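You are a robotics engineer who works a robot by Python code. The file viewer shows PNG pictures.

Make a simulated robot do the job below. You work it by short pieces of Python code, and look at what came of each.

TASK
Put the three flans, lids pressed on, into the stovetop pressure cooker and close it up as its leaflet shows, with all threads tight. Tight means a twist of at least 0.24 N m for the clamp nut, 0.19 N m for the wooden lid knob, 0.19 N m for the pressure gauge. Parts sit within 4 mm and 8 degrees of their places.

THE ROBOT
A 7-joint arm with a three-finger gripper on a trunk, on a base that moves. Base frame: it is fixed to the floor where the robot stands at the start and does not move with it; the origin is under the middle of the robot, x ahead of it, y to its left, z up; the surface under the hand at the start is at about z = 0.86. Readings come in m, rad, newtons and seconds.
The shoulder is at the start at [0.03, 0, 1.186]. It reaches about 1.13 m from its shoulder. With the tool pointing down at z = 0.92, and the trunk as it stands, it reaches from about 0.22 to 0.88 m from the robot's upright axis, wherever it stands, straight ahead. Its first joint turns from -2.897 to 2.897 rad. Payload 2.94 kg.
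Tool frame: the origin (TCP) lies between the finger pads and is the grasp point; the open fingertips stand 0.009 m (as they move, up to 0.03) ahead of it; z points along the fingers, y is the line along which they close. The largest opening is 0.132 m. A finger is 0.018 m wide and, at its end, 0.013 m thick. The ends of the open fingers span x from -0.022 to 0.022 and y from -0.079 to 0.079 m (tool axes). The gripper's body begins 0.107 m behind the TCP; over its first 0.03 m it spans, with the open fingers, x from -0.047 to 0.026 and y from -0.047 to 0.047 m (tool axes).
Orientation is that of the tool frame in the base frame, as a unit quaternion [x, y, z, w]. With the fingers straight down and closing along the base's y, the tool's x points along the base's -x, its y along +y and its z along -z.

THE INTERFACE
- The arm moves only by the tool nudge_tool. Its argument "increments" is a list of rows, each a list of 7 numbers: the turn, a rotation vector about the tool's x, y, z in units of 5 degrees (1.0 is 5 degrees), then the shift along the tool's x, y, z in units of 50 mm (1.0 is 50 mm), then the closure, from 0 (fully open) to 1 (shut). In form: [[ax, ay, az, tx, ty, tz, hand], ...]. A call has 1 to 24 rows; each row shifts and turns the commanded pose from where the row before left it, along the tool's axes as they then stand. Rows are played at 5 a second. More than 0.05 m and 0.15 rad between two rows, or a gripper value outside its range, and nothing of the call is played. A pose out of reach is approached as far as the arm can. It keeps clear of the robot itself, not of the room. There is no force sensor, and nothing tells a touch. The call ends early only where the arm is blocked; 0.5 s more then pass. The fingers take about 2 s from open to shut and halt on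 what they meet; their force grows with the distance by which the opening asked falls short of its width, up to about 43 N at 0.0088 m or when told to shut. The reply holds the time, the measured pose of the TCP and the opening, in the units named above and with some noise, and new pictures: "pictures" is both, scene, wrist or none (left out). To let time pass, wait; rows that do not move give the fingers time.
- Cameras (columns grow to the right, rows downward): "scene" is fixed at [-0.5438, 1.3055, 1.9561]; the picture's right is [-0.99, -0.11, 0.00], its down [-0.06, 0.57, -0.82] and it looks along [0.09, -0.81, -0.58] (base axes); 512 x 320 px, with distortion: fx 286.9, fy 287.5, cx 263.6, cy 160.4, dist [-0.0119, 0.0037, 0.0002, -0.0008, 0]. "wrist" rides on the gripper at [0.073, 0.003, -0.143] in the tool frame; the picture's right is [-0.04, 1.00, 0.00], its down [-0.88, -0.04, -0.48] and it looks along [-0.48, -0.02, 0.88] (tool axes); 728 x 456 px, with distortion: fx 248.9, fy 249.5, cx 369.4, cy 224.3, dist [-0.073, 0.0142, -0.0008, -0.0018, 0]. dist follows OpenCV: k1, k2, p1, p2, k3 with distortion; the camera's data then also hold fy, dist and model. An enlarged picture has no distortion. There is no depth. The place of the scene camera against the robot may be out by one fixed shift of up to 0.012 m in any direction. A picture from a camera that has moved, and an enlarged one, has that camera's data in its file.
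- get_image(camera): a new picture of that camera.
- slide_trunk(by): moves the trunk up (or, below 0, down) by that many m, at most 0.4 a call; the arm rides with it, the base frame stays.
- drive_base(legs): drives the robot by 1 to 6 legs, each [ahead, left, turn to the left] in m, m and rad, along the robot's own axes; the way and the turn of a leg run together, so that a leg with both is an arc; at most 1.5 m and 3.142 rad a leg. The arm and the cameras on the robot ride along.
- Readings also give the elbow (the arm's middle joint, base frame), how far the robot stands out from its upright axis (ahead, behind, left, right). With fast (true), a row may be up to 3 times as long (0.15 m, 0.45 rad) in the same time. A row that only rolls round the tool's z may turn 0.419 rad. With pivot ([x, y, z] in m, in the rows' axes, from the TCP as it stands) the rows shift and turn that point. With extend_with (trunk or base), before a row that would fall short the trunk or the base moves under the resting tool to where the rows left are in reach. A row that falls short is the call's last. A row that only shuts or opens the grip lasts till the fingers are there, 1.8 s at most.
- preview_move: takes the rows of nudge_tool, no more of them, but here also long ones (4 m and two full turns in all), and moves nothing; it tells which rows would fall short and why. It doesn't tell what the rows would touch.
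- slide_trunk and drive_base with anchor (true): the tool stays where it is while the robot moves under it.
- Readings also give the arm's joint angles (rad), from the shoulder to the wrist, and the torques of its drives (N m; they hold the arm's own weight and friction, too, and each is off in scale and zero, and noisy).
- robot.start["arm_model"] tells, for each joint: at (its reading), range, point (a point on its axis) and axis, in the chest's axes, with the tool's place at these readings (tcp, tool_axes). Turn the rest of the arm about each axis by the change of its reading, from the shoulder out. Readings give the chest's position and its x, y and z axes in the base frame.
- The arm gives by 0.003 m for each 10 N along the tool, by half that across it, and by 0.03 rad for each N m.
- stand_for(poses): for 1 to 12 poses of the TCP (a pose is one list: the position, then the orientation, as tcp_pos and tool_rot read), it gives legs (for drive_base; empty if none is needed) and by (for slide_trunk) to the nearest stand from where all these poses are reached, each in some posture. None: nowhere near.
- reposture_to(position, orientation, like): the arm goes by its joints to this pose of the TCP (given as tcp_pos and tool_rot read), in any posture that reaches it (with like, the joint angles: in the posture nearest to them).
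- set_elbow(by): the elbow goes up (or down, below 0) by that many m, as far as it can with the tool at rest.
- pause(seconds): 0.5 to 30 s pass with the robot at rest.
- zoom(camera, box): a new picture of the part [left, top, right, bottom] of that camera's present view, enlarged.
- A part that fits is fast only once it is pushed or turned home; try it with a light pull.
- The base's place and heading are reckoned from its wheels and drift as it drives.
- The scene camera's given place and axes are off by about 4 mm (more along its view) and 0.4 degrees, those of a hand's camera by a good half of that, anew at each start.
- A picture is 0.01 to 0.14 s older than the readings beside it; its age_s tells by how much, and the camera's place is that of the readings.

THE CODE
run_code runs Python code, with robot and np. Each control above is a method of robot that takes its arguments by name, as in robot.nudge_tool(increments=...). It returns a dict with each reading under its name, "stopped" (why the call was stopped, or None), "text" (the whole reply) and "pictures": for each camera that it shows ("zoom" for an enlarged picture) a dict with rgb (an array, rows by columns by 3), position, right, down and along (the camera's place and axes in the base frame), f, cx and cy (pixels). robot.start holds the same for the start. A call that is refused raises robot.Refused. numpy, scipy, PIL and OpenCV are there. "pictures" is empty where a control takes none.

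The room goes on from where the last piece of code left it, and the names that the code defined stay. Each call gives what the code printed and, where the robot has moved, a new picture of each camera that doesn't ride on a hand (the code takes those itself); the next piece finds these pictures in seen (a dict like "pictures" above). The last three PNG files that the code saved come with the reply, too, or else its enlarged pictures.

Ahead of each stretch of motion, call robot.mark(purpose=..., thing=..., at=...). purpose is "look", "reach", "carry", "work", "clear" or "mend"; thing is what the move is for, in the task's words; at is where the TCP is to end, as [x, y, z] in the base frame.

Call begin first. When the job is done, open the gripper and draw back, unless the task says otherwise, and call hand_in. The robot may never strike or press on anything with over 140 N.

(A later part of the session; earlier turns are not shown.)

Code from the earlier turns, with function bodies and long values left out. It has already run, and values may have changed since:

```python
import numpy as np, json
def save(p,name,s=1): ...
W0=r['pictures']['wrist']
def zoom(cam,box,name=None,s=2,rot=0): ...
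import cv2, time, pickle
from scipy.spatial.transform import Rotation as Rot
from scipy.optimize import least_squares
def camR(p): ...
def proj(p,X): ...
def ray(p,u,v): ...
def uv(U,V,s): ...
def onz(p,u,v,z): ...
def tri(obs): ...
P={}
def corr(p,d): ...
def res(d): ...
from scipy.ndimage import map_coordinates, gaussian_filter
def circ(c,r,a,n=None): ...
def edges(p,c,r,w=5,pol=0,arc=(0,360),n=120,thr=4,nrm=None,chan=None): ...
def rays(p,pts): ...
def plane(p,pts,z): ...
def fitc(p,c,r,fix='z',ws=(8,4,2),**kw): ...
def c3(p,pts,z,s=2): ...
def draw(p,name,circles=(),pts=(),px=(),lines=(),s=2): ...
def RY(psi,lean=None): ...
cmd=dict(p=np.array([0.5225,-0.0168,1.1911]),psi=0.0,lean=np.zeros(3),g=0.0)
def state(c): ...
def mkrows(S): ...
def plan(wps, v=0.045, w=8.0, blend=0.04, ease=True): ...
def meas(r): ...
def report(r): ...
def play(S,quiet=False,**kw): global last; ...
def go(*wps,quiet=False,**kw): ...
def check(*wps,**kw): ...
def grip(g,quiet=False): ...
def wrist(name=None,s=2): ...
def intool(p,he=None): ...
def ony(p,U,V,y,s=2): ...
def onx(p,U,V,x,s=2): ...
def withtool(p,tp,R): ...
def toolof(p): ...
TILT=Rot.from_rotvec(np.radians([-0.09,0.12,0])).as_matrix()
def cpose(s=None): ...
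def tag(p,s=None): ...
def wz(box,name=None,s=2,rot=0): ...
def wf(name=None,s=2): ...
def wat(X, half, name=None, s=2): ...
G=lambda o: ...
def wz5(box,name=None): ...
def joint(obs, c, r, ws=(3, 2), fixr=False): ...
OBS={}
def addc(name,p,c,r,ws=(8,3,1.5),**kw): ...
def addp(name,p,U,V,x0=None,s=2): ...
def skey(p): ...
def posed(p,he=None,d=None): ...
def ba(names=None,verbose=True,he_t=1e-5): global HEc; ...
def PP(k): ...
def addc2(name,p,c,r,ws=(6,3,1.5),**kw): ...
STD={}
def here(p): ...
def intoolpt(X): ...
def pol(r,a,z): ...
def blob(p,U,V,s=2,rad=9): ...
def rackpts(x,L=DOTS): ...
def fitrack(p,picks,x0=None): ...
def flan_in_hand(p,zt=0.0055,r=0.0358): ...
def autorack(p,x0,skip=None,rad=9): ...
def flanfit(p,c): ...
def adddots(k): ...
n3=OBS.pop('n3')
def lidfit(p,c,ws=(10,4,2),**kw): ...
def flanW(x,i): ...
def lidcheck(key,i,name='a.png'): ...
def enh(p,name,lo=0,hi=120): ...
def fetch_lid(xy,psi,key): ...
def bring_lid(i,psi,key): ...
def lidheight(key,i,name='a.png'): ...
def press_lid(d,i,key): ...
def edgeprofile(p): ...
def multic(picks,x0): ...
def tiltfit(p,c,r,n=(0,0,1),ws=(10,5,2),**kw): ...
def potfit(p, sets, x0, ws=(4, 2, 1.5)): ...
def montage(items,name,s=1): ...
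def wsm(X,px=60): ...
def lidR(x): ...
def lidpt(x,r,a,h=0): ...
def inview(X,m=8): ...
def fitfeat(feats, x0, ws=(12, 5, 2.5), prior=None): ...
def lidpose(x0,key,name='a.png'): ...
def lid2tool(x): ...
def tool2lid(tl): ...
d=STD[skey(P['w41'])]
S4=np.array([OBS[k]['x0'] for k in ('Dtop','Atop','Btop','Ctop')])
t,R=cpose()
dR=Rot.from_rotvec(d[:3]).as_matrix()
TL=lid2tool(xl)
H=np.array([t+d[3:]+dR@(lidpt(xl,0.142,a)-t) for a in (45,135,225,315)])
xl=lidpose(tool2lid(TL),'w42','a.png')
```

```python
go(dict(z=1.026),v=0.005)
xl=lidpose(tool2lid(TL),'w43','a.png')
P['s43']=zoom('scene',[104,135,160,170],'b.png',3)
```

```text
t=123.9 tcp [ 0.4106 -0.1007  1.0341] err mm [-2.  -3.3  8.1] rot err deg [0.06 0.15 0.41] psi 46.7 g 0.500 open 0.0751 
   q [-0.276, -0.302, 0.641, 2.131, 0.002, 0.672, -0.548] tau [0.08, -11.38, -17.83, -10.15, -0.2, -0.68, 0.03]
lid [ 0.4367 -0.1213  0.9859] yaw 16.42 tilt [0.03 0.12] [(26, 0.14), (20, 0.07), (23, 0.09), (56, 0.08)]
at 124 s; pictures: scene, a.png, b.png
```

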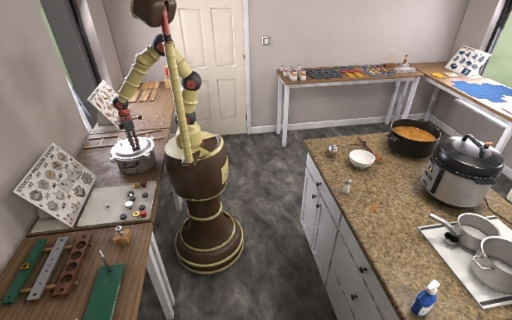

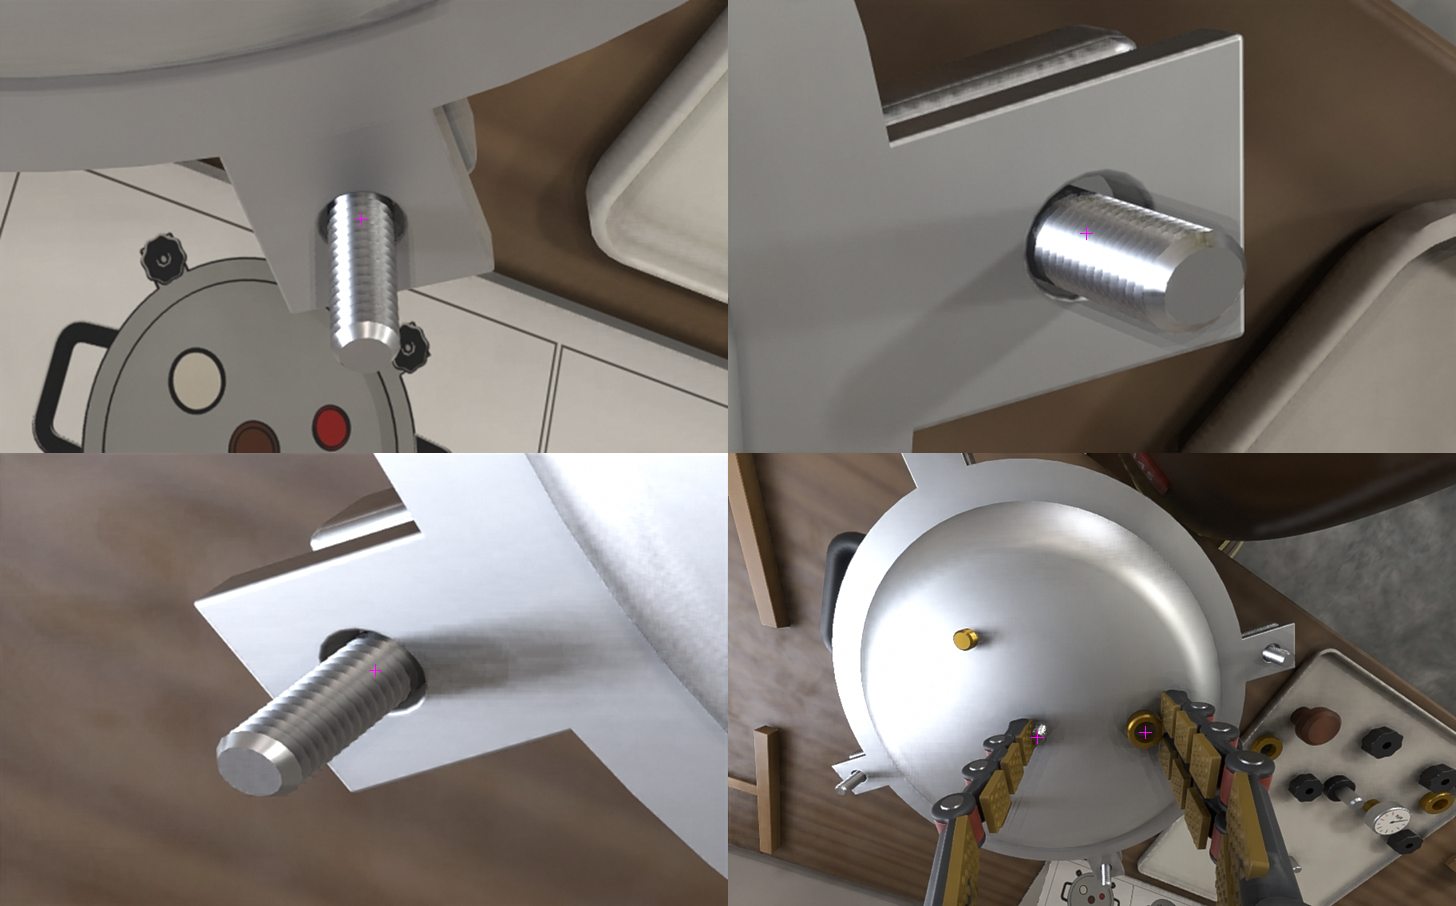

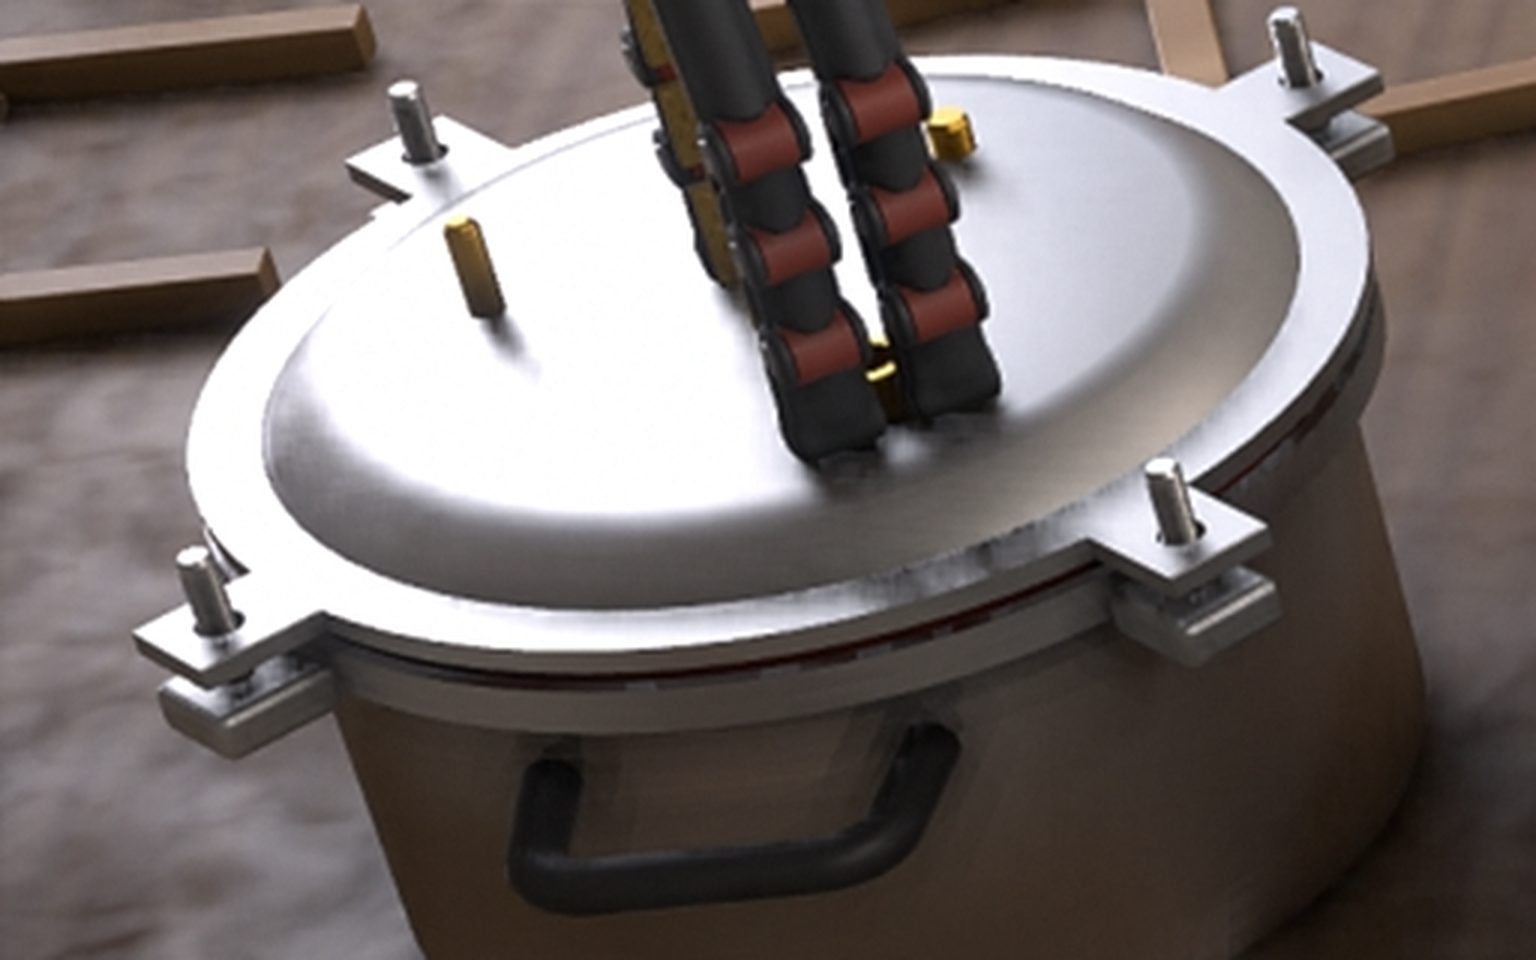

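```python
def zalong(p,U,V,xy,s=2):
    o,d=ray(p,*uv(U,V,s)); k=((np.asarray(xy)[:2]-o[:2])@d[:2])/(d[:2]@d[:2]); X=o+k*d; return X[2],X[:2]-np.asarray(xy)[:2]
for a,(U,V) in {45:(363,354),135:(476,289),315:(250,316)}.items():
    h=lidpt(xl,0.142,a); z,e=zalong(here(P['w43%d'%a]),U,V,h,s=1); print(a,'stands out mm',(z-h[2])*1000,e*1000)
# nut: outline and heights
def nutfit(p,c,R=0.0172):
    e=edges(p,c,R-0.0007,w=0.0022*p['f']/np.linalg.norm(c-p['position']),pol=1,n=180,thr=3); X=plane(p,e,c[2])
    a=np.arctan2(X[:,1]-c[1],X[:,0]-c[0]); r=np.hypot(X[:,0]-c[0],X[:,1]-c[1]); return a,r
p=PP('w14_a'); c=OBS['n4']['x0']
for U,V in [(1045,214),(965,237),(940,325),(990,440),(1082,495),(1152,472),(1178,378),(1133,268),(1003,229),(952,283),(1160,425)]:
    X=onz(p,*uv(U,V,2),c[2]); print(round(np.hypot(*(X-c)[:2]),4),round(np.degrees(np.arctan2(*(X-c)[1::-1])),1),end=' | ')
print()
X=onz(p,*uv(1178,378,2),c[2]); print('lobe foot',zalong(p,1226,400,X),c[2])
print('hole',c3(p,[(1053,320),(1027,354),(1068,398),(1095,365)],c[2]))
p=PP('w14_a'); c=OBS['n3']['x0']; X=onz(p,*uv(520,518,2),c[2]); print('lobe foot n3',zalong(p,594,528,X),c)
for k in ('n1','n2','n3','n4','gauge','wood','reg','pin','r1','r2'): print(k,OBS[k]['x0'])
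P['s_nut']=zoom('scene',[118,182,152,225],'a.png',3)
P['w43_t']=wz([500,175,690,310],'b.png')
```

```text
45 stands out mm 18.614791758612913 [ 0.3266 -0.311 ]
135 stands out mm 18.93705002764834 [0.8053 0.3926]
315 stands out mm 18.111497941090015 [-0.0122 -0.0615]
0.0165 124.5 | 0.0164 167.6 | 0.0164 -149.3 | 0.0166 -99.5 | 0.0168 -52.5 | 0.0165 -11.7 | 0.0163 36.4 | 0.0168 82.5 | 0.015 147.7 | 0.0152 -170.2 | 0.0143 11.0 | 
lobe foot (np.float64(0.8703593896430148), array([ 0.0006, -0.001 ])) 0.8851180127985359
hole (array([0.2854, 0.3464, 0.8851]), 0.004640763080194863)
lobe foot n3 (np.float64(0.8727421626086017), array([ 0.0006, -0.0007])) [0.2195 0.2723 0.8849]
n1 [0.334  0.1729 0.8848]
n2 [0.2476 0.1767 0.8849]
n3 [0.2195 0.2723 0.8849]
n4 [0.2854 0.3465 0.8851]
gauge [0.2885 0.2715 0.8975]
wood [0.2898 0.0945 0.9016]
reg [0.3066 0.2093 0.9027]
pin [0.4091 0.2816 0.8866]
r1 [0.3386 0.0993 0.8745]
r2 [0.2306 0.3183 0.8752]
at 124 s; pictures: a.png, b.png
```

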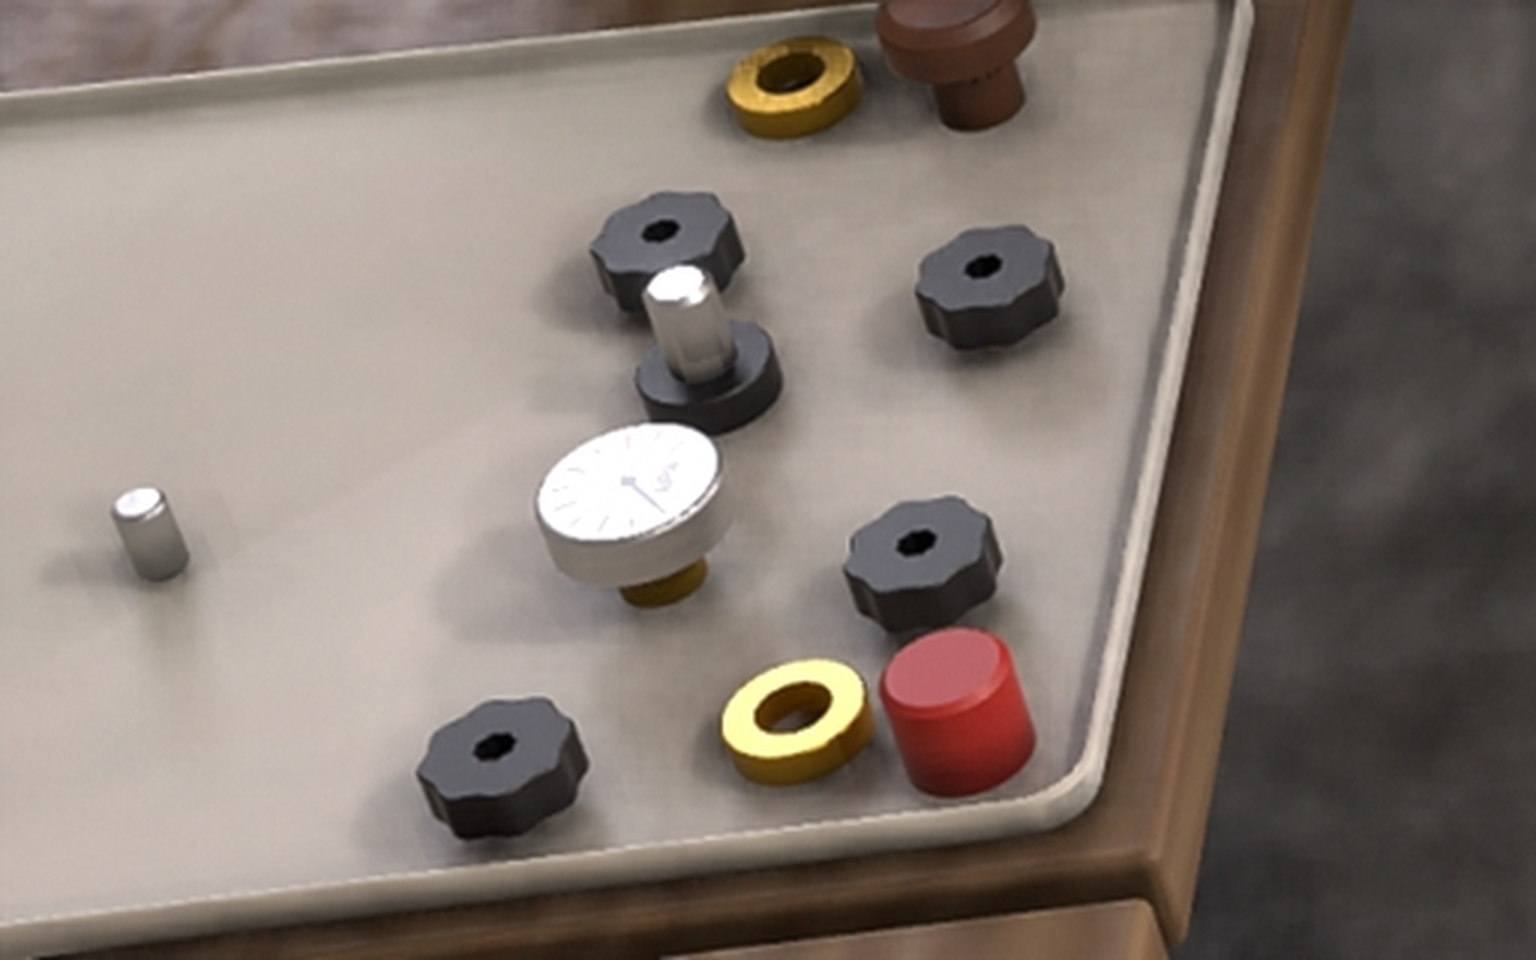

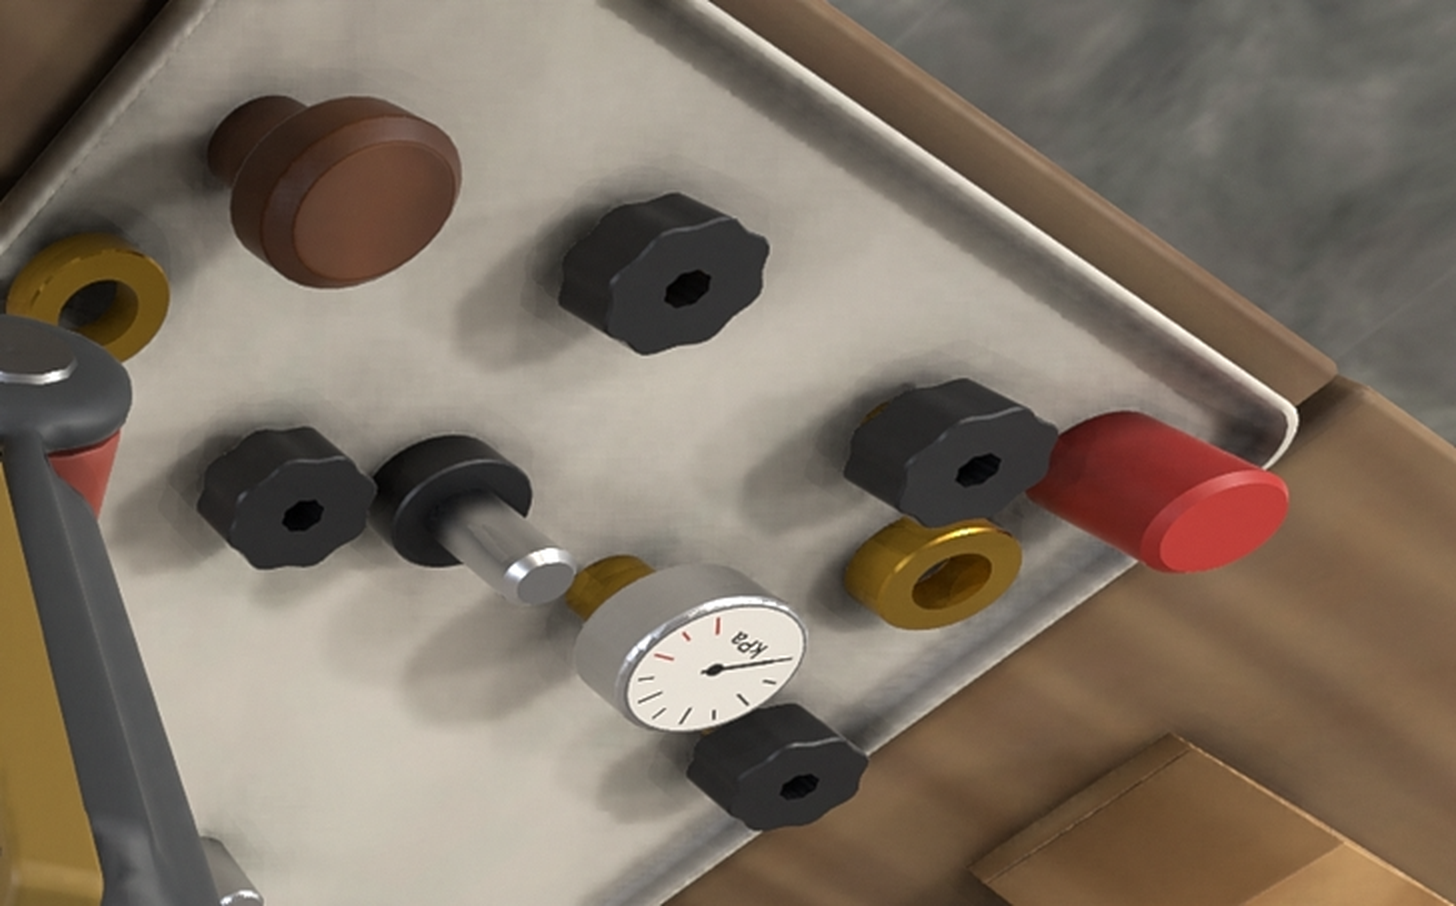

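```python
def nutfit(p,c,phi=None,fitz=False,arc=None,w=0.002):
    c=np.array(c,float); img=gaussian_filter(np.asarray(p['rgb']).astype(float).mean(2),0.8); H,Wd=img.shape
    th=np.radians(np.arange(0,360,2.)); 
    if arc is not None: th=th[arc(th)]
    def outline(x,dr): r=0.0156+0.00095*np.cos(8*(th-x[3]))+dr; return proj(p,np.c_[x[0]+r*np.cos(th),x[1]+r*np.sin(th),np.full(len(th),x[2])])
    def score(x,d):
        a=outline(x,-d); b=outline(x,d); va=map_coordinates(img,a[:,::-1].T,order=1,mode='nearest'); vb=map_coordinates(img,b[:,::-1].T,order=1,mode='nearest')
        return np.mean(np.sqrt(np.minimum(np.abs(vb-va),40)))
    from scipy.optimize import minimize
    phis=np.radians(np.arange(0,45,3.)) if phi is None else [phi]
    best=max(((score(np.r_[c[0]+i,c[1]+j,c[2],f],0.0004),i,j,f) for f in phis for i in np.arange(-w,w+1e-6,0.0004) for j in np.arange(-w,w+1e-6,0.0004)))
    x=np.r_[c[0]+best[1],c[1]+best[2],c[2],best[3]]; sc=np.array([1e-3,1e-3,1e-3 if fitz else 0,0.1])
    for d in (0.0003,0.00015):
        s=minimize(lambda v:-score(x+v*sc,d),np.zeros(4),method='Nelder-Mead',options=dict(initial_simplex=np.r_[np.zeros((1,4)),0.3*np.eye(4)],xatol=0.005,fatol=1e-4)); x=x+s.x*sc
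    nutfit.px=outline(x,0); nutfit.score=-s.fun; return x
NP={}
for k,pk_ in (('n1',('w11_a','w14_b','w41_tray')),('n2',('w11_a','w14_b','w41_tray')),('n3',('w14_a','w41_tray')),('n4',('w11_b','w14_a','w41_tray'))):
    for q in pk_:
        x=nutfit(PP(q),OBS[k]['x0'],w=0.0008); print(k,q,x[:3],round(np.degrees(x[3])%45,1),round(nutfit.score,2))
        NP.setdefault(k,x)
# ear outline in the lid's frame
x40=tool2lid(TL); 
for key,pts in (('w42135',[(158,144),(508,33),(510,329),(184,426)]),('w42315',[(417,85),(191,155),(349,345),(568,281)])):
    p=P[key]; t,R=cpose(p['s']); o,d=None,None
    for U,V in pts:
        o,d=ray(here(p),U,V); cz=t+R@TL[0]; M=R@TL[1]; X=o+d*((cz-o)@M[:,2])/(d@M[:,2]); l=M.T@(X-cz); a=np.radians(int(key[3:])); print(key,round(l[0]*np.cos(a)+l[1]*np.sin(a),4),round(-l[0]*np.sin(a)+l[1]*np.cos(a),4))
BASE=np.array([0.0593,-0.1931]); az=lambda X:np.degrees(np.arctan2(X[1]-BASE[1],X[0]-BASE[0]))
for s_ in S4:
    a=state(cmd); b=a.copy(); b[:3]=[s_[0],s_[1],1.04]; b[3]=az(s_)+163
    m=a.copy(); m[:4]=(a[:4]+b[:4])/2
    rows=mkrows(np.array([a,m,b]))+[[0,0,326/5/4,0,0,0,0.7]]*4
    print(round(az(s_),1),robot.preview_move(increments=rows)['text'])
```

```text
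n1 w11_a [0.3339 0.1726 0.8848] 26.2 2.88
n1 w14_b [0.334  0.1729 0.8848] 26.8 3.68
n1 w41_tray [0.3343 0.173  0.8848] 26.3 2.47
n2 w11_a [0.2476 0.1765 0.8849] 39.1 3.59
n2 w14_b [0.2476 0.177  0.8849] 38.7 3.58
n2 w41_tray [0.2477 0.1765 0.8849] 38.8 3.33
n3 w14_a [0.2195 0.2723 0.8849] 38.7 4.09
n3 w41_tray [0.2196 0.2722 0.8849] 39.3 2.11
n4 w11_b [0.2855 0.3467 0.8851] 33.7 2.74
n4 w14_a [0.2852 0.3462 0.8851] 33.6 3.94
n4 w41_tray [0.2856 0.3462 0.8851] 33.4 2.36
w42135 0.1265 0.0124
w42135 0.1547 0.0125
w42135 0.1547 -0.0127
w42135 0.1267 -0.0128
w42315 0.1266 -0.0128
w42315 0.1545 -0.0129
w42315 0.1547 0.0126
w42315 0.1265 0.0126
23.8 every row is in reach
28.9 every row is in reach
-9.7 every row is in reach
0.4 every row is in reach
at 124 s; pictures: scene
```

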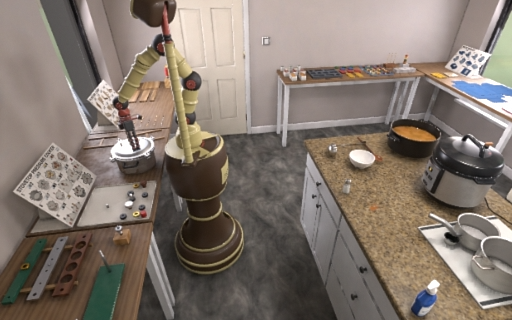

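```python
robot.mark(purpose='clear',thing='cooker lid',at=[0.412,-0.098,1.08])
go(dict(z=1.0325),quiet=True); grip(G(0.086),quiet=True)
robot.mark(purpose='reach',thing='clamp nut',at=[0.334,0.1729,0.903])
go(dict(z=1.085,b=0.025),dict(p=[0.36,0.11,1.07],psi=115,g=G(0.046),b=0.06),dict(p=[0.334,0.1729,0.965],psi=138.9,b=0.02),dict(z=0.94))
def nutlook(key,c,name='a.png',phi=None,fitz=False,w=0.0024,arc=None):
    P[key]=wsm(c,45); p=here(P[key]); x=nutfit(p,c,phi=phi,w=w,fitz=fitz,arc=arc)
    print('nut',x[:3],'phi %.1f'%(np.degrees(x[3])%45),'score %.2f'%nutfit.score,'in tool',intoolpt(x[:3])); draw(p,name,px=nutfit.px[::2],pts=[x[:3]]); return x
x=nutlook('w44',OBS['n1']['x0'])
```

```text
t=129.2 tcp [0.3307 0.1699 0.9419] err mm [-3.3 -3.   1.9] rot err deg [ 0.11 -0.04 -0.01] psi 138.9 g 0.652 open 0.0460 
   q [-0.976, 0.033, 0.712, 1.871, 0.003, 0.522, -1.452] tau [0.59, -24.11, -24.21, -8.93, 0.0, -0.05, -0.08]
nut [0.3354 0.1737 0.8848] phi 26.8 score 3.58 in tool [ 0.0006 -0.0016  0.0552]
at 129 s; pictures: scene, a.png
```

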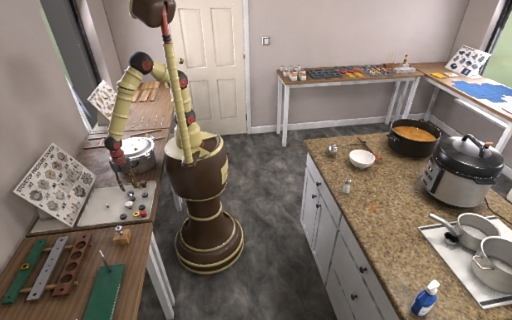

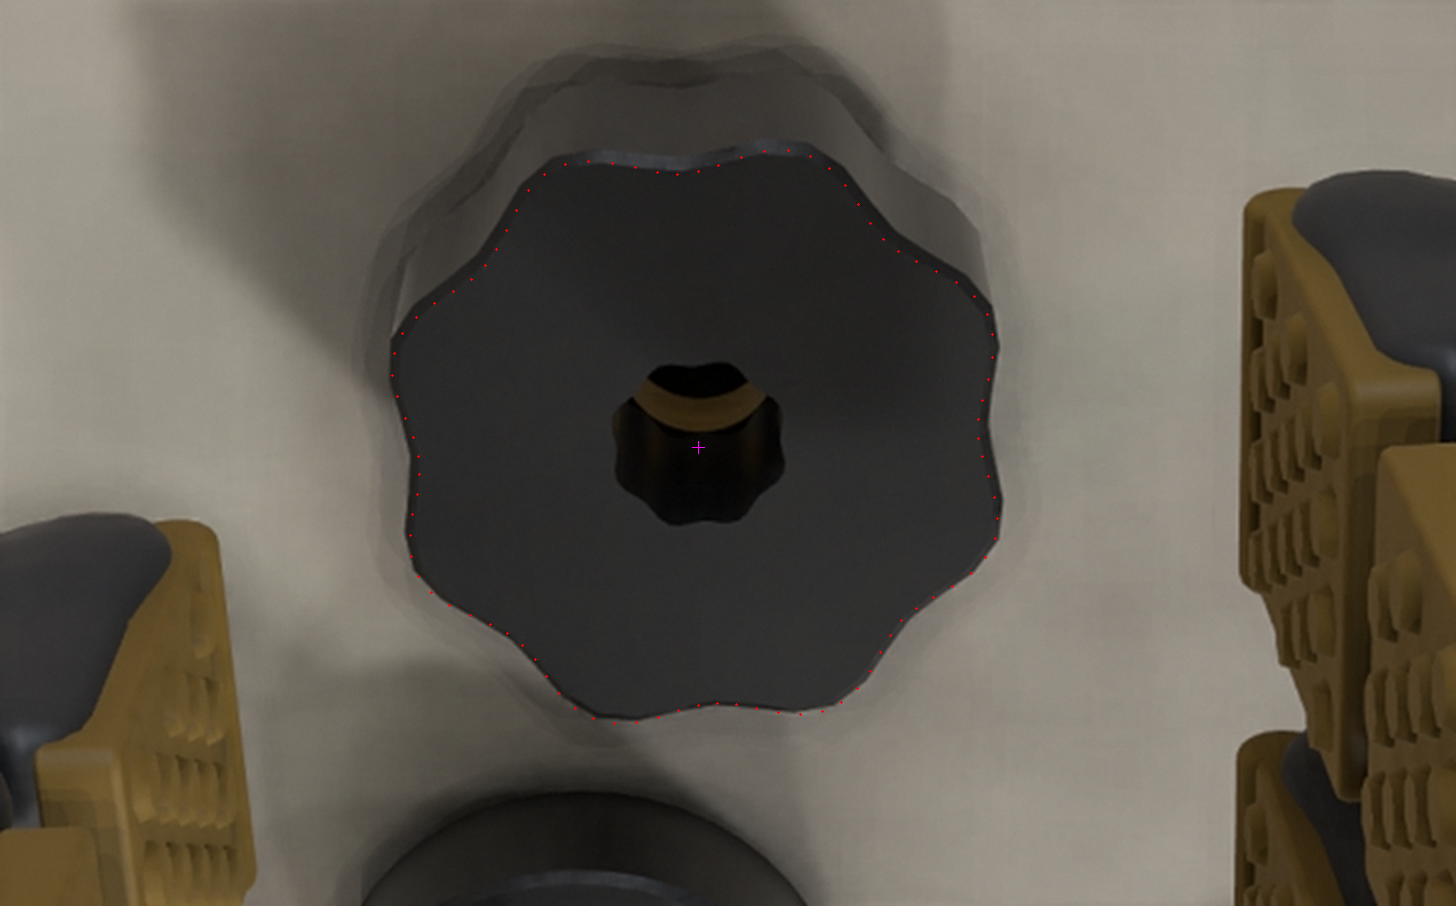

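```python
go(dict(p=[0.3350,0.1735,0.9022],g=G(0.041)),v=0.02,quiet=True)
grip(G(0.021))
x=nutlook('w45',[cmd['p'][0],cmd['p'][1],0.8848],fitz=True,w=0.0012)
NT=intoolpt(x[:3]); NPH=x[3]-np.radians(cmd['psi'])
```

```text
t=131.5 tcp [0.331  0.171  0.9026] err mm [-4.  -2.5  0.4] rot err deg [-0.24  0.34 -0.12] psi 138.9 g 0.841 open 0.0325 
   q [-0.974, 0.101, 0.75, 1.838, 0.007, 0.452, -1.457] tau [0.29, -25.43, -24.47, -7.74, -0.1, 0.01, -0.04]
nut [0.3345 0.1725 0.8852] phi 27.0 score 3.82 in tool [0.0003 0.0011 0.017 ]
at 132 s; pictures: scene, a.png
```

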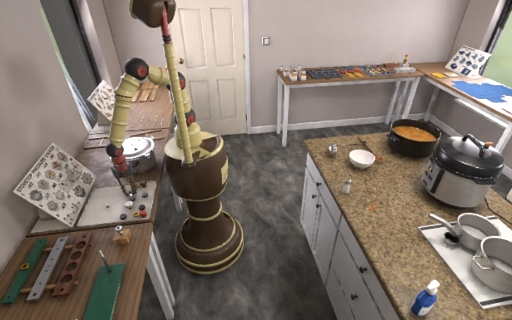

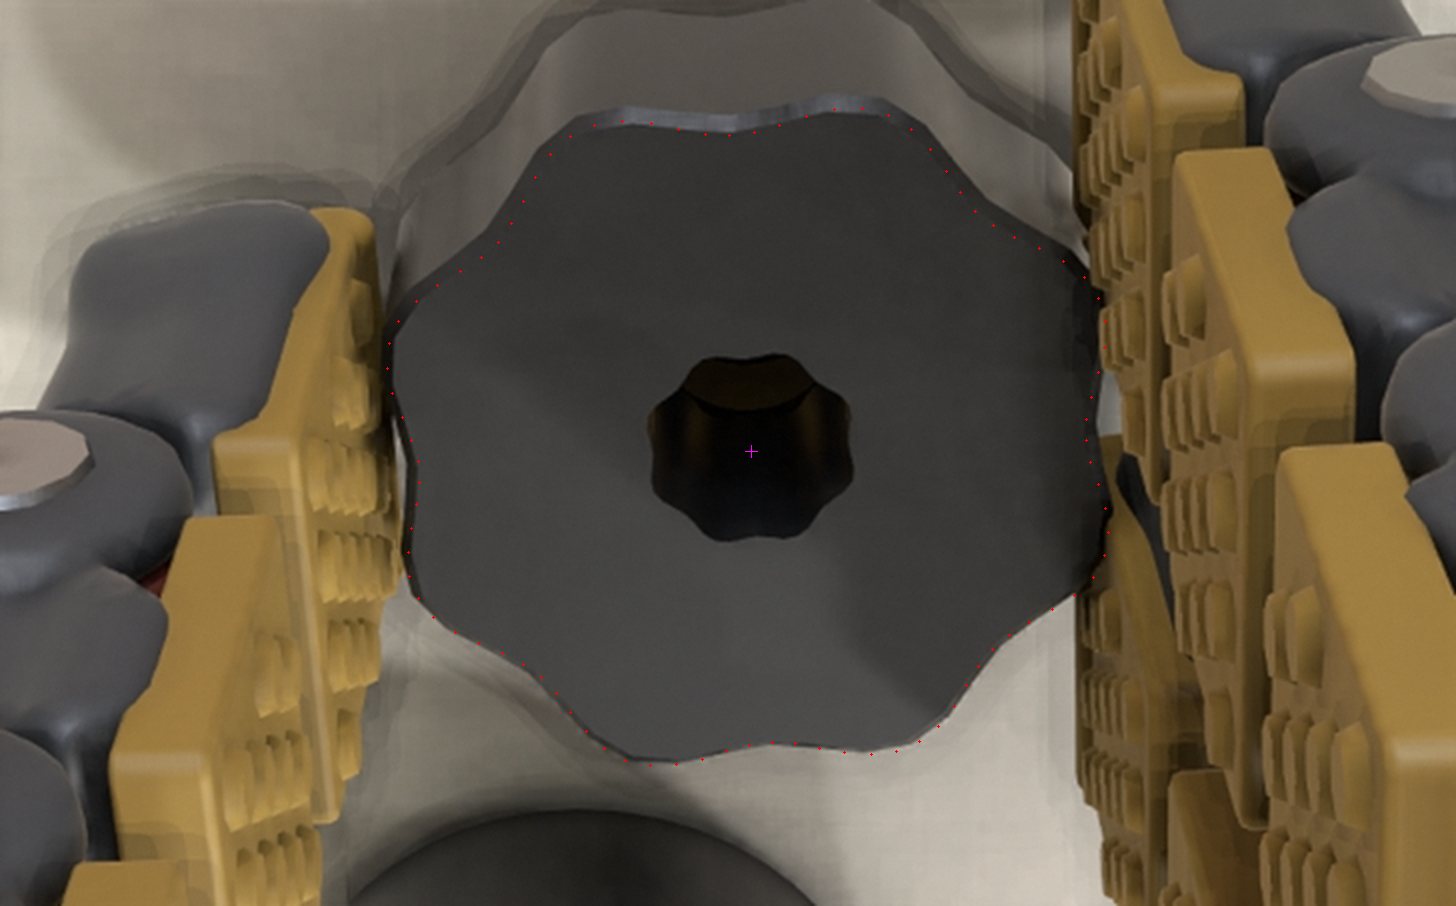

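```python
STUD=dict(zip('DABC',S4))
def over(X,psi,z,T): 
    q=np.r_[X[:2],0]-TILT@RY(psi)@np.r_[T[:2],T[2]]; return [q[0],q[1],z]
def carry_nut(s,key):
    X=STUD[s]; psi=az(X)+162; tg=over(X,psi,1.105,NT)
    robot.mark(purpose='carry',thing='clamp nut',at=[tg[0],tg[1],1.047])
    go(dict(z=1.10,psi=cmd['psi']+0.35*(psi-cmd['psi']),b=0.07),dict(p=tg,psi=psi))
    P[key]=wz([310,130,430,255]); P[key+'f']=wf('w.png')
    draw(here(P[key]),'a.png',circles=[(X,0.003)])
carry_nut('A','w46')
```

```text
t=134.0 tcp [ 0.3076 -0.0546  1.1067] err mm [-3.8 -1.9  1.7] rot err deg [ 0.  0. -0.] psi 190.9 g 0.841 open 0.0325 
   q [-0.553, -0.555, 0.51, 2.302, -0.002, 0.885, -2.777] tau [0.06, -6.08, -17.23, -13.2, -0.16, 0.0, 0.01]
at 134 s; pictures: scene, w.png, a.png
```

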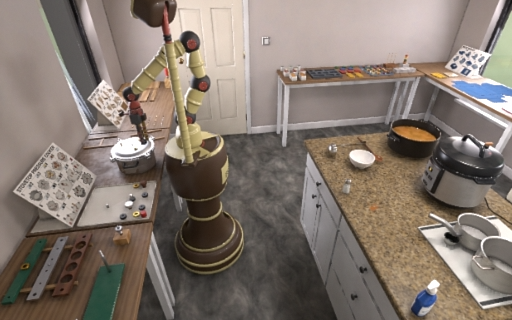

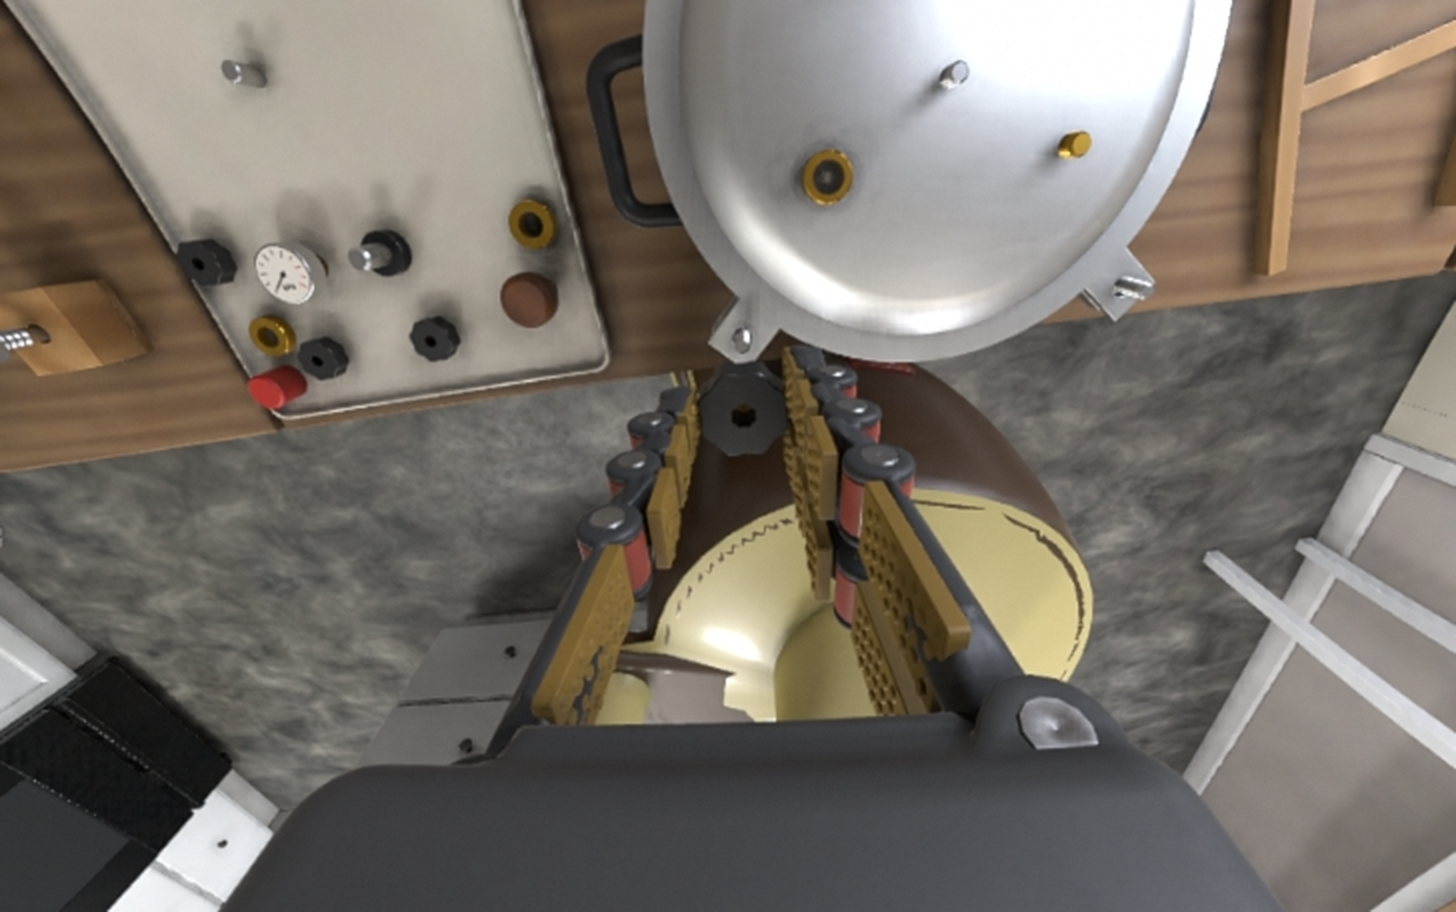

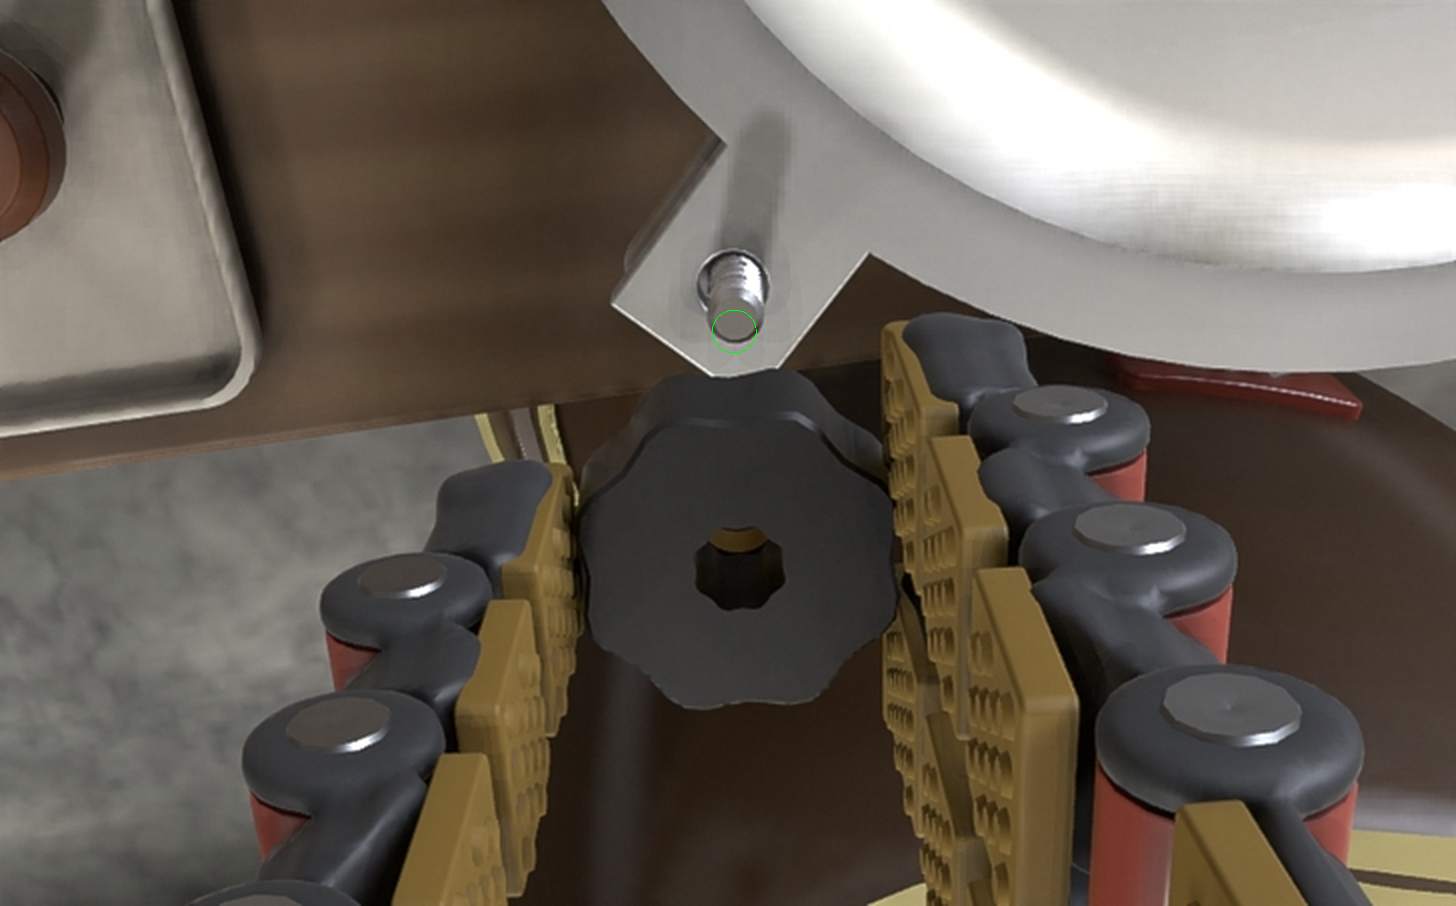

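```python
from matplotlib.path import Path as MPath
def arcpts(c,r,h,a0=0,a1=360,n=36):
    a=np.radians(np.linspace(a0,a1,n,endpoint=(a1-a0<360))); return np.c_[c[0]+r*np.cos(a),c[1]+r*np.sin(a),np.full(n,h)],np.c_[-np.sin(a),np.cos(a),np.zeros(n)]
def linepts(A,B,n=8):
    A,B=np.array(A,float),np.array(B,float); t=np.linspace(0.1,0.9,n)[:,None]; return A+(B-A)*t,np.tile((B-A)/np.linalg.norm(B-A),(n,1))
pc_=lambda r,a:np.array([r*np.cos(np.radians(a)),r*np.sin(np.radians(a))])
LM={}
for a in (45,135,225,315):
    LM['fl%d'%a]=arcpts([0,0],0.127,0,a+8,a+82,30)
    Rz=Rot.from_euler('z',a,degrees=True).as_matrix(); cs_=[Rz@np.array(v) for v in ([0.1266,0.0127,0],[0.1547,0.0127,0],[0.1547,-0.0127,0],[0.1266,-0.0127,0])]
    ls=[linepts(cs_[i],cs_[i+1]) for i in range(3)]; LM['ear%d'%a]=(np.vstack([l[0] for l in ls]),np.vstack([l[1] for l in ls]))
LM['sock']=arcpts(pc_(0.062,120),0.0068,0.0236,n=24); LM['gst']=arcpts(pc_(0.062,240),0.0039,0.0236,n=16); LM['cst']=arcpts([0,0],0.003,0.025,n=12)
HANDPOLY=MPath([(215,456),(262,350),(284,270),(308,215),(325,188),(345,178),(385,170),(412,170),(440,200),(462,225),(490,320),(520,335),(728,456)])
def unmasked(p,X,poly=None):
    f=dict(p); f.update(f=W0['f'],fy=W0['fy'],cx=W0['cx'],cy=W0['cy'],dist=W0['dist']); q=proj(f,X); c=(X-p['position'])@camR(p)
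    return (c[:,2]>0.02)&(np.hypot(c[:,0],c[:,1])<1.9*c[:,2])&(q[:,0]>2)&(q[:,0]<726)&(q[:,1]>2)&(q[:,1]<352)&~(poly or HANDPOLY).contains_points(q)
def modelfit(pics,names,x0,ws=(0.003,0.0012,0.0006),free=(0,1,2,3),thr=3,name=None,M=None,poly=None):
    M=M or LM; Pm=np.vstack([M[n][0] for n in names]); Tm=np.vstack([M[n][1] for n in names]); x=np.array(x0,float); free=list(free)
    imgs=[gaussian_filter(np.asarray(p['rgb']).astype(float),(0.7,0.7,0)) for p in pics]
    for w in ws:
        R=lidR(x); X=x[:3]+Pm@R.T; T=Tm@R.T; ob=[]
        for p,img in zip(pics,imgs):
            H,Wd=img.shape[:2]; ok=unmasked(p,X,poly); q=proj(p,X); t=proj(p,X+1e-4*T)-q; N=np.c_[t[:,1],-t[:,0]]; N/=np.linalg.norm(N,axis=1)[:,None]
            sc=p['f']/((X-p['position'])@camR(p))[:,2]; I=[];Q=[]
            for i in np.where(ok)[0]:
                s=np.arange(-max(2,w*sc[i]),max(2,w*sc[i]),0.25); xy=q[i]+s[:,None]*N[i]
                if xy.min()<1 or xy[:,0].max()>Wd-2 or xy[:,1].max()>H-2: continue
                v=np.stack([map_coordinates(img[...,k],[xy[:,1],xy[:,0]],order=1) for k in range(3)],1); m=np.sqrt((gaussian_filter(np.gradient(v,0.25,axis=0),(1.5,0))**2).mean(1)); j=int(np.argmax(m))
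                if m[j]<thr or j<2 or j>len(s)-3: continue
                I.append(i); Q.append(q[i]+(s[j]+0.25*(m[j-1]-m[j+1])/(2*(m[j-1]-2*m[j]+m[j+1])-1e-9))*N[i])
            if I: ob.append((p,np.array(I),np.array(Q),N[I],sc[I]))
        def f(v):
            y=x.copy(); y[free]=v; Xw=y[:3]+Pm@lidR(y).T
            return np.concatenate([((proj(p,Xw[I])-Q)*N).sum(1)/sc for p,I,Q,N,sc in ob]+[(y[4:]-x0[4:])*0.1])
        s=least_squares(f,x[free],loss='cauchy',f_scale=0.00015,x_scale=0.001); x[free]=s.x
    modelfit.info='n=%d med=%.2fmm'%(len(s.fun),1000*np.median(np.abs(s.fun)))
    if name:
        Xw=x[:3]+Pm@lidR(x).T; p=pics[0]; ok=unmasked(p,Xw,poly); draw(p,name,px=proj(p,Xw[ok]))
    return x
LIDX=np.array([0.4368,-0.1213,0.9925,np.radians(16.5),0,0])
def lidlocal(key,names=None,name='b.png',x0=None,near=None,free=(0,1,2,3,4,5)):
    x0=LIDX if x0 is None else x0
    names=names or list(LM); f=posed(tag(W0)); Pm=np.vstack([LM[n][0] for n in names]); X=x0[:3]+Pm@lidR(x0).T; q=proj(f,X[unmasked(f,X)])
    l,t=np.maximum(q.min(0)-8,0); r,b=np.minimum(q.max(0)+8,[728,456]); pics=[wz([float(l),float(t),float(r),float(b)])]
    for n in names:
        if n[:2]=='fl': continue
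        X=x0[:3]+LM[n][0]@lidR(x0).T
        if unmasked(f,X).sum()>=6: pics.append(wsm(X.mean(0),50))
    P[key]=pics; x=modelfit([here(p) for p in pics],names,x0,name=name,free=free); print('lid',x[:3],'yaw %.2f'%np.degrees(x[3]),'tilt',np.degrees(x[4:]).round(2),modelfit.info); return x
xl=lidlocal('w46l')
p=here(P['w46']); Xs=onz(p,*uv(735,322,2),xl[2]+0.0185); print('stud',Xs,'in lid',lidR(xl).T@(Xs-xl[:3]),pc_(0.142,135))
x=nutlook('w46n',cpose()[0]+cpose()[1]@NT,phi=NPH+np.radians(cmd['psi']),w=0.0004); print((Xs-x[:3])*1000)
```

```text
Traceback (most recent call last):
  File "code83", line 2, in <module>
    from matplotlib.path import Path as MPath
ModuleNotFoundError: No module named 'matplotlib'
at 134 s; pictures: none, as the robot has not moved
```

```python
class MPath:
    def __init__(s,pts): s.c=np.array(pts,np.float32).reshape(-1,1,2)
    def contains_points(s,q): return np.array([cv2.pointPolygonTest(s.c,(float(np.clip(u,-1e4,1e4)),float(np.clip(v,-1e4,1e4))),False)>=0 for u,v in q],bool)
def arcpts(c,r,h,a0=0,a1=360,n=36):
    a=np.radians(np.linspace(a0,a1,n,endpoint=(a1-a0<360))); return np.c_[c[0]+r*np.cos(a),c[1]+r*np.sin(a),np.full(n,h)],np.c_[-np.sin(a),np.cos(a),np.zeros(n)]
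def linepts(A,B,n=8):
    A,B=np.array(A,float),np.array(B,float); t=np.linspace(0.1,0.9,n)[:,None]; return A+(B-A)*t,np.tile((B-A)/np.linalg.norm(B-A),(n,1))
pc_=lambda r,a:np.array([r*np.cos(np.radians(a)),r*np.sin(np.radians(a))])
LM={}
for a in (45,135,225,315):
    LM['fl%d'%a]=arcpts([0,0],0.127,0,a+8,a+82,30)
    Rz=Rot.from_euler('z',a,degrees=True).as_matrix(); cs_=[Rz@np.array(v) for v in ([0.1266,0.0127,0],[0.1547,0.0127,0],[0.1547,-0.0127,0],[0.1266,-0.0127,0])]
    ls=[linepts(cs_[i],cs_[i+1]) for i in range(3)]; LM['ear%d'%a]=(np.vstack([l[0] for l in ls]),np.vstack([l[1] for l in ls]))
LM['sock']=arcpts(pc_(0.062,120),0.0068,0.0236,n=24); LM['gst']=arcpts(pc_(0.062,240),0.0039,0.0236,n=16); LM['cst']=arcpts([0,0],0.003,0.025,n=12)
HANDPOLY=MPath([(215,456),(262,350),(284,270),(308,215),(325,188),(345,178),(385,170),(412,170),(440,200),(462,225),(490,320),(520,335),(728,456)])
def unmasked(p,X,poly=None):
    f=dict(p); f.update(f=W0['f'],fy=W0['fy'],cx=W0['cx'],cy=W0['cy'],dist=W0['dist']); q=proj(f,X); c=(X-p['position'])@camR(p)
    return (c[:,2]>0.02)&(np.hypot(c[:,0],c[:,1])<1.9*c[:,2])&(q[:,0]>2)&(q[:,0]<726)&(q[:,1]>2)&(q[:,1]<352)&~(poly or HANDPOLY).contains_points(q)
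def modelfit(pics,names,x0,ws=(0.003,0.0012,0.0006),free=(0,1,2,3),thr=3,name=None,M=None,poly=None):
    M=M or LM; Pm=np.vstack([M[n][0] for n in names]); Tm=np.vstack([M[n][1] for n in names]); x=np.array(x0,float); free=list(free)
    imgs=[gaussian_filter(np.asarray(p['rgb']).astype(float),(0.7,0.7,0)) for p in pics]
    for w in ws:
        R=lidR(x); X=x[:3]+Pm@R.T; T=Tm@R.T; ob=[]
        for p,img in zip(pics,imgs):
            H,Wd=img.shape[:2]; ok=unmasked(p,X,poly); q=proj(p,X); t=proj(p,X+1e-4*T)-q; N=np.c_[t[:,1],-t[:,0]]; N/=np.linalg.norm(N,axis=1)[:,None]
            sc=p['f']/((X-p['position'])@camR(p))[:,2]; I=[];Q=[]
            for i in np.where(ok)[0]:
                s=np.arange(-max(2,w*sc[i]),max(2,w*sc[i]),0.25); xy=q[i]+s[:,None]*N[i]
                if xy.min()<1 or xy[:,0].max()>Wd-2 or xy[:,1].max()>H-2: continue
                v=np.stack([map_coordinates(img[...,k],[xy[:,1],xy[:,0]],order=1) for k in range(3)],1); m=np.sqrt((gaussian_filter(np.gradient(v,0.25,axis=0),(1.5,0))**2).mean(1)); j=int(np.argmax(m))
                if m[j]<thr or j<2 or j>len(s)-3: continue
                I.append(i); Q.append(q[i]+(s[j]+0.25*(m[j-1]-m[j+1])/(2*(m[j-1]-2*m[j]+m[j+1])-1e-9))*N[i])
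            if I: ob.append((p,np.array(I),np.array(Q),N[I],sc[I]))
        def f(v):
            y=x.copy(); y[free]=v; Xw=y[:3]+Pm@lidR(y).T
            return np.concatenate([((proj(p,Xw[I])-Q)*N).sum(1)/sc for p,I,Q,N,sc in ob]+[(y[4:]-x0[4:])*0.1])
        s=least_squares(f,x[free],loss='cauchy',f_scale=0.00015,x_scale=0.001); x[free]=s.x
    modelfit.info='n=%d med=%.2fmm'%(len(s.fun),1000*np.median(np.abs(s.fun)))
    if name:
        Xw=x[:3]+Pm@lidR(x).T; p=pics[0]; ok=unmasked(p,Xw,poly); draw(p,name,px=proj(p,Xw[ok]))
    return x
LIDX=np.array([0.4368,-0.1213,0.9925,np.radians(16.5),0,0])
def lidlocal(key,names=None,name='b.png',x0=None,free=(0,1,2,3,4,5),poly=None):
    x0=LIDX if x0 is None else x0
    names=names or list(LM); f=posed(tag(W0)); Pm=np.vstack([LM[n][0] for n in names]); X=x0[:3]+Pm@lidR(x0).T; q=proj(f,X[unmasked(f,X,poly)])
    l,t=np.maximum(q.min(0)-8,0); r,b=np.minimum(q.max(0)+8,[728,456]); pics=[wz([float(l),float(t),float(r),float(b)])]
    for n in names:
        if n[:2]=='fl': continue
        X=x0[:3]+LM[n][0]@lidR(x0).T
        if unmasked(f,X,poly).sum()>=6: pics.append(wsm(X.mean(0),50))
    P[key]=pics; x=modelfit([here(p) for p in pics],names,x0,name=name,free=free,poly=poly); print('lid',x[:3],'yaw %.2f'%np.degrees(x[3]),'tilt',np.degrees(x[4:]).round(2),modelfit.info); return x
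xl=lidlocal('w46l')
p=here(P['w46']); Xs=onz(p,*uv(735,322,2),xl[2]+0.0185); print('stud',Xs,'in lid',lidR(xl).T@(Xs-xl[:3]),pc_(0.142,135))
x=nutlook('w46n',cpose()[0]+cpose()[1]@NT,phi=NPH+np.radians(cmd['psi']),w=0.0004); print((Xs-x[:3])*1000)
```

```text
lid [ 0.4377 -0.1212  0.9916] yaw 16.49 tilt [0.04 0.09] n=245 med=0.10mm
stud [ 0.3131 -0.0536  1.0101] in lid [-0.1003  0.1002  0.0183] [-0.1004  0.1004]
nut [ 0.3119 -0.0536  1.088 ] phi 34.1 score 3.94 in tool [0.0004 0.001  0.017 ]
[  1.1854  -0.0098 -77.9502]
at 134 s; pictures: b.png, a.png
```

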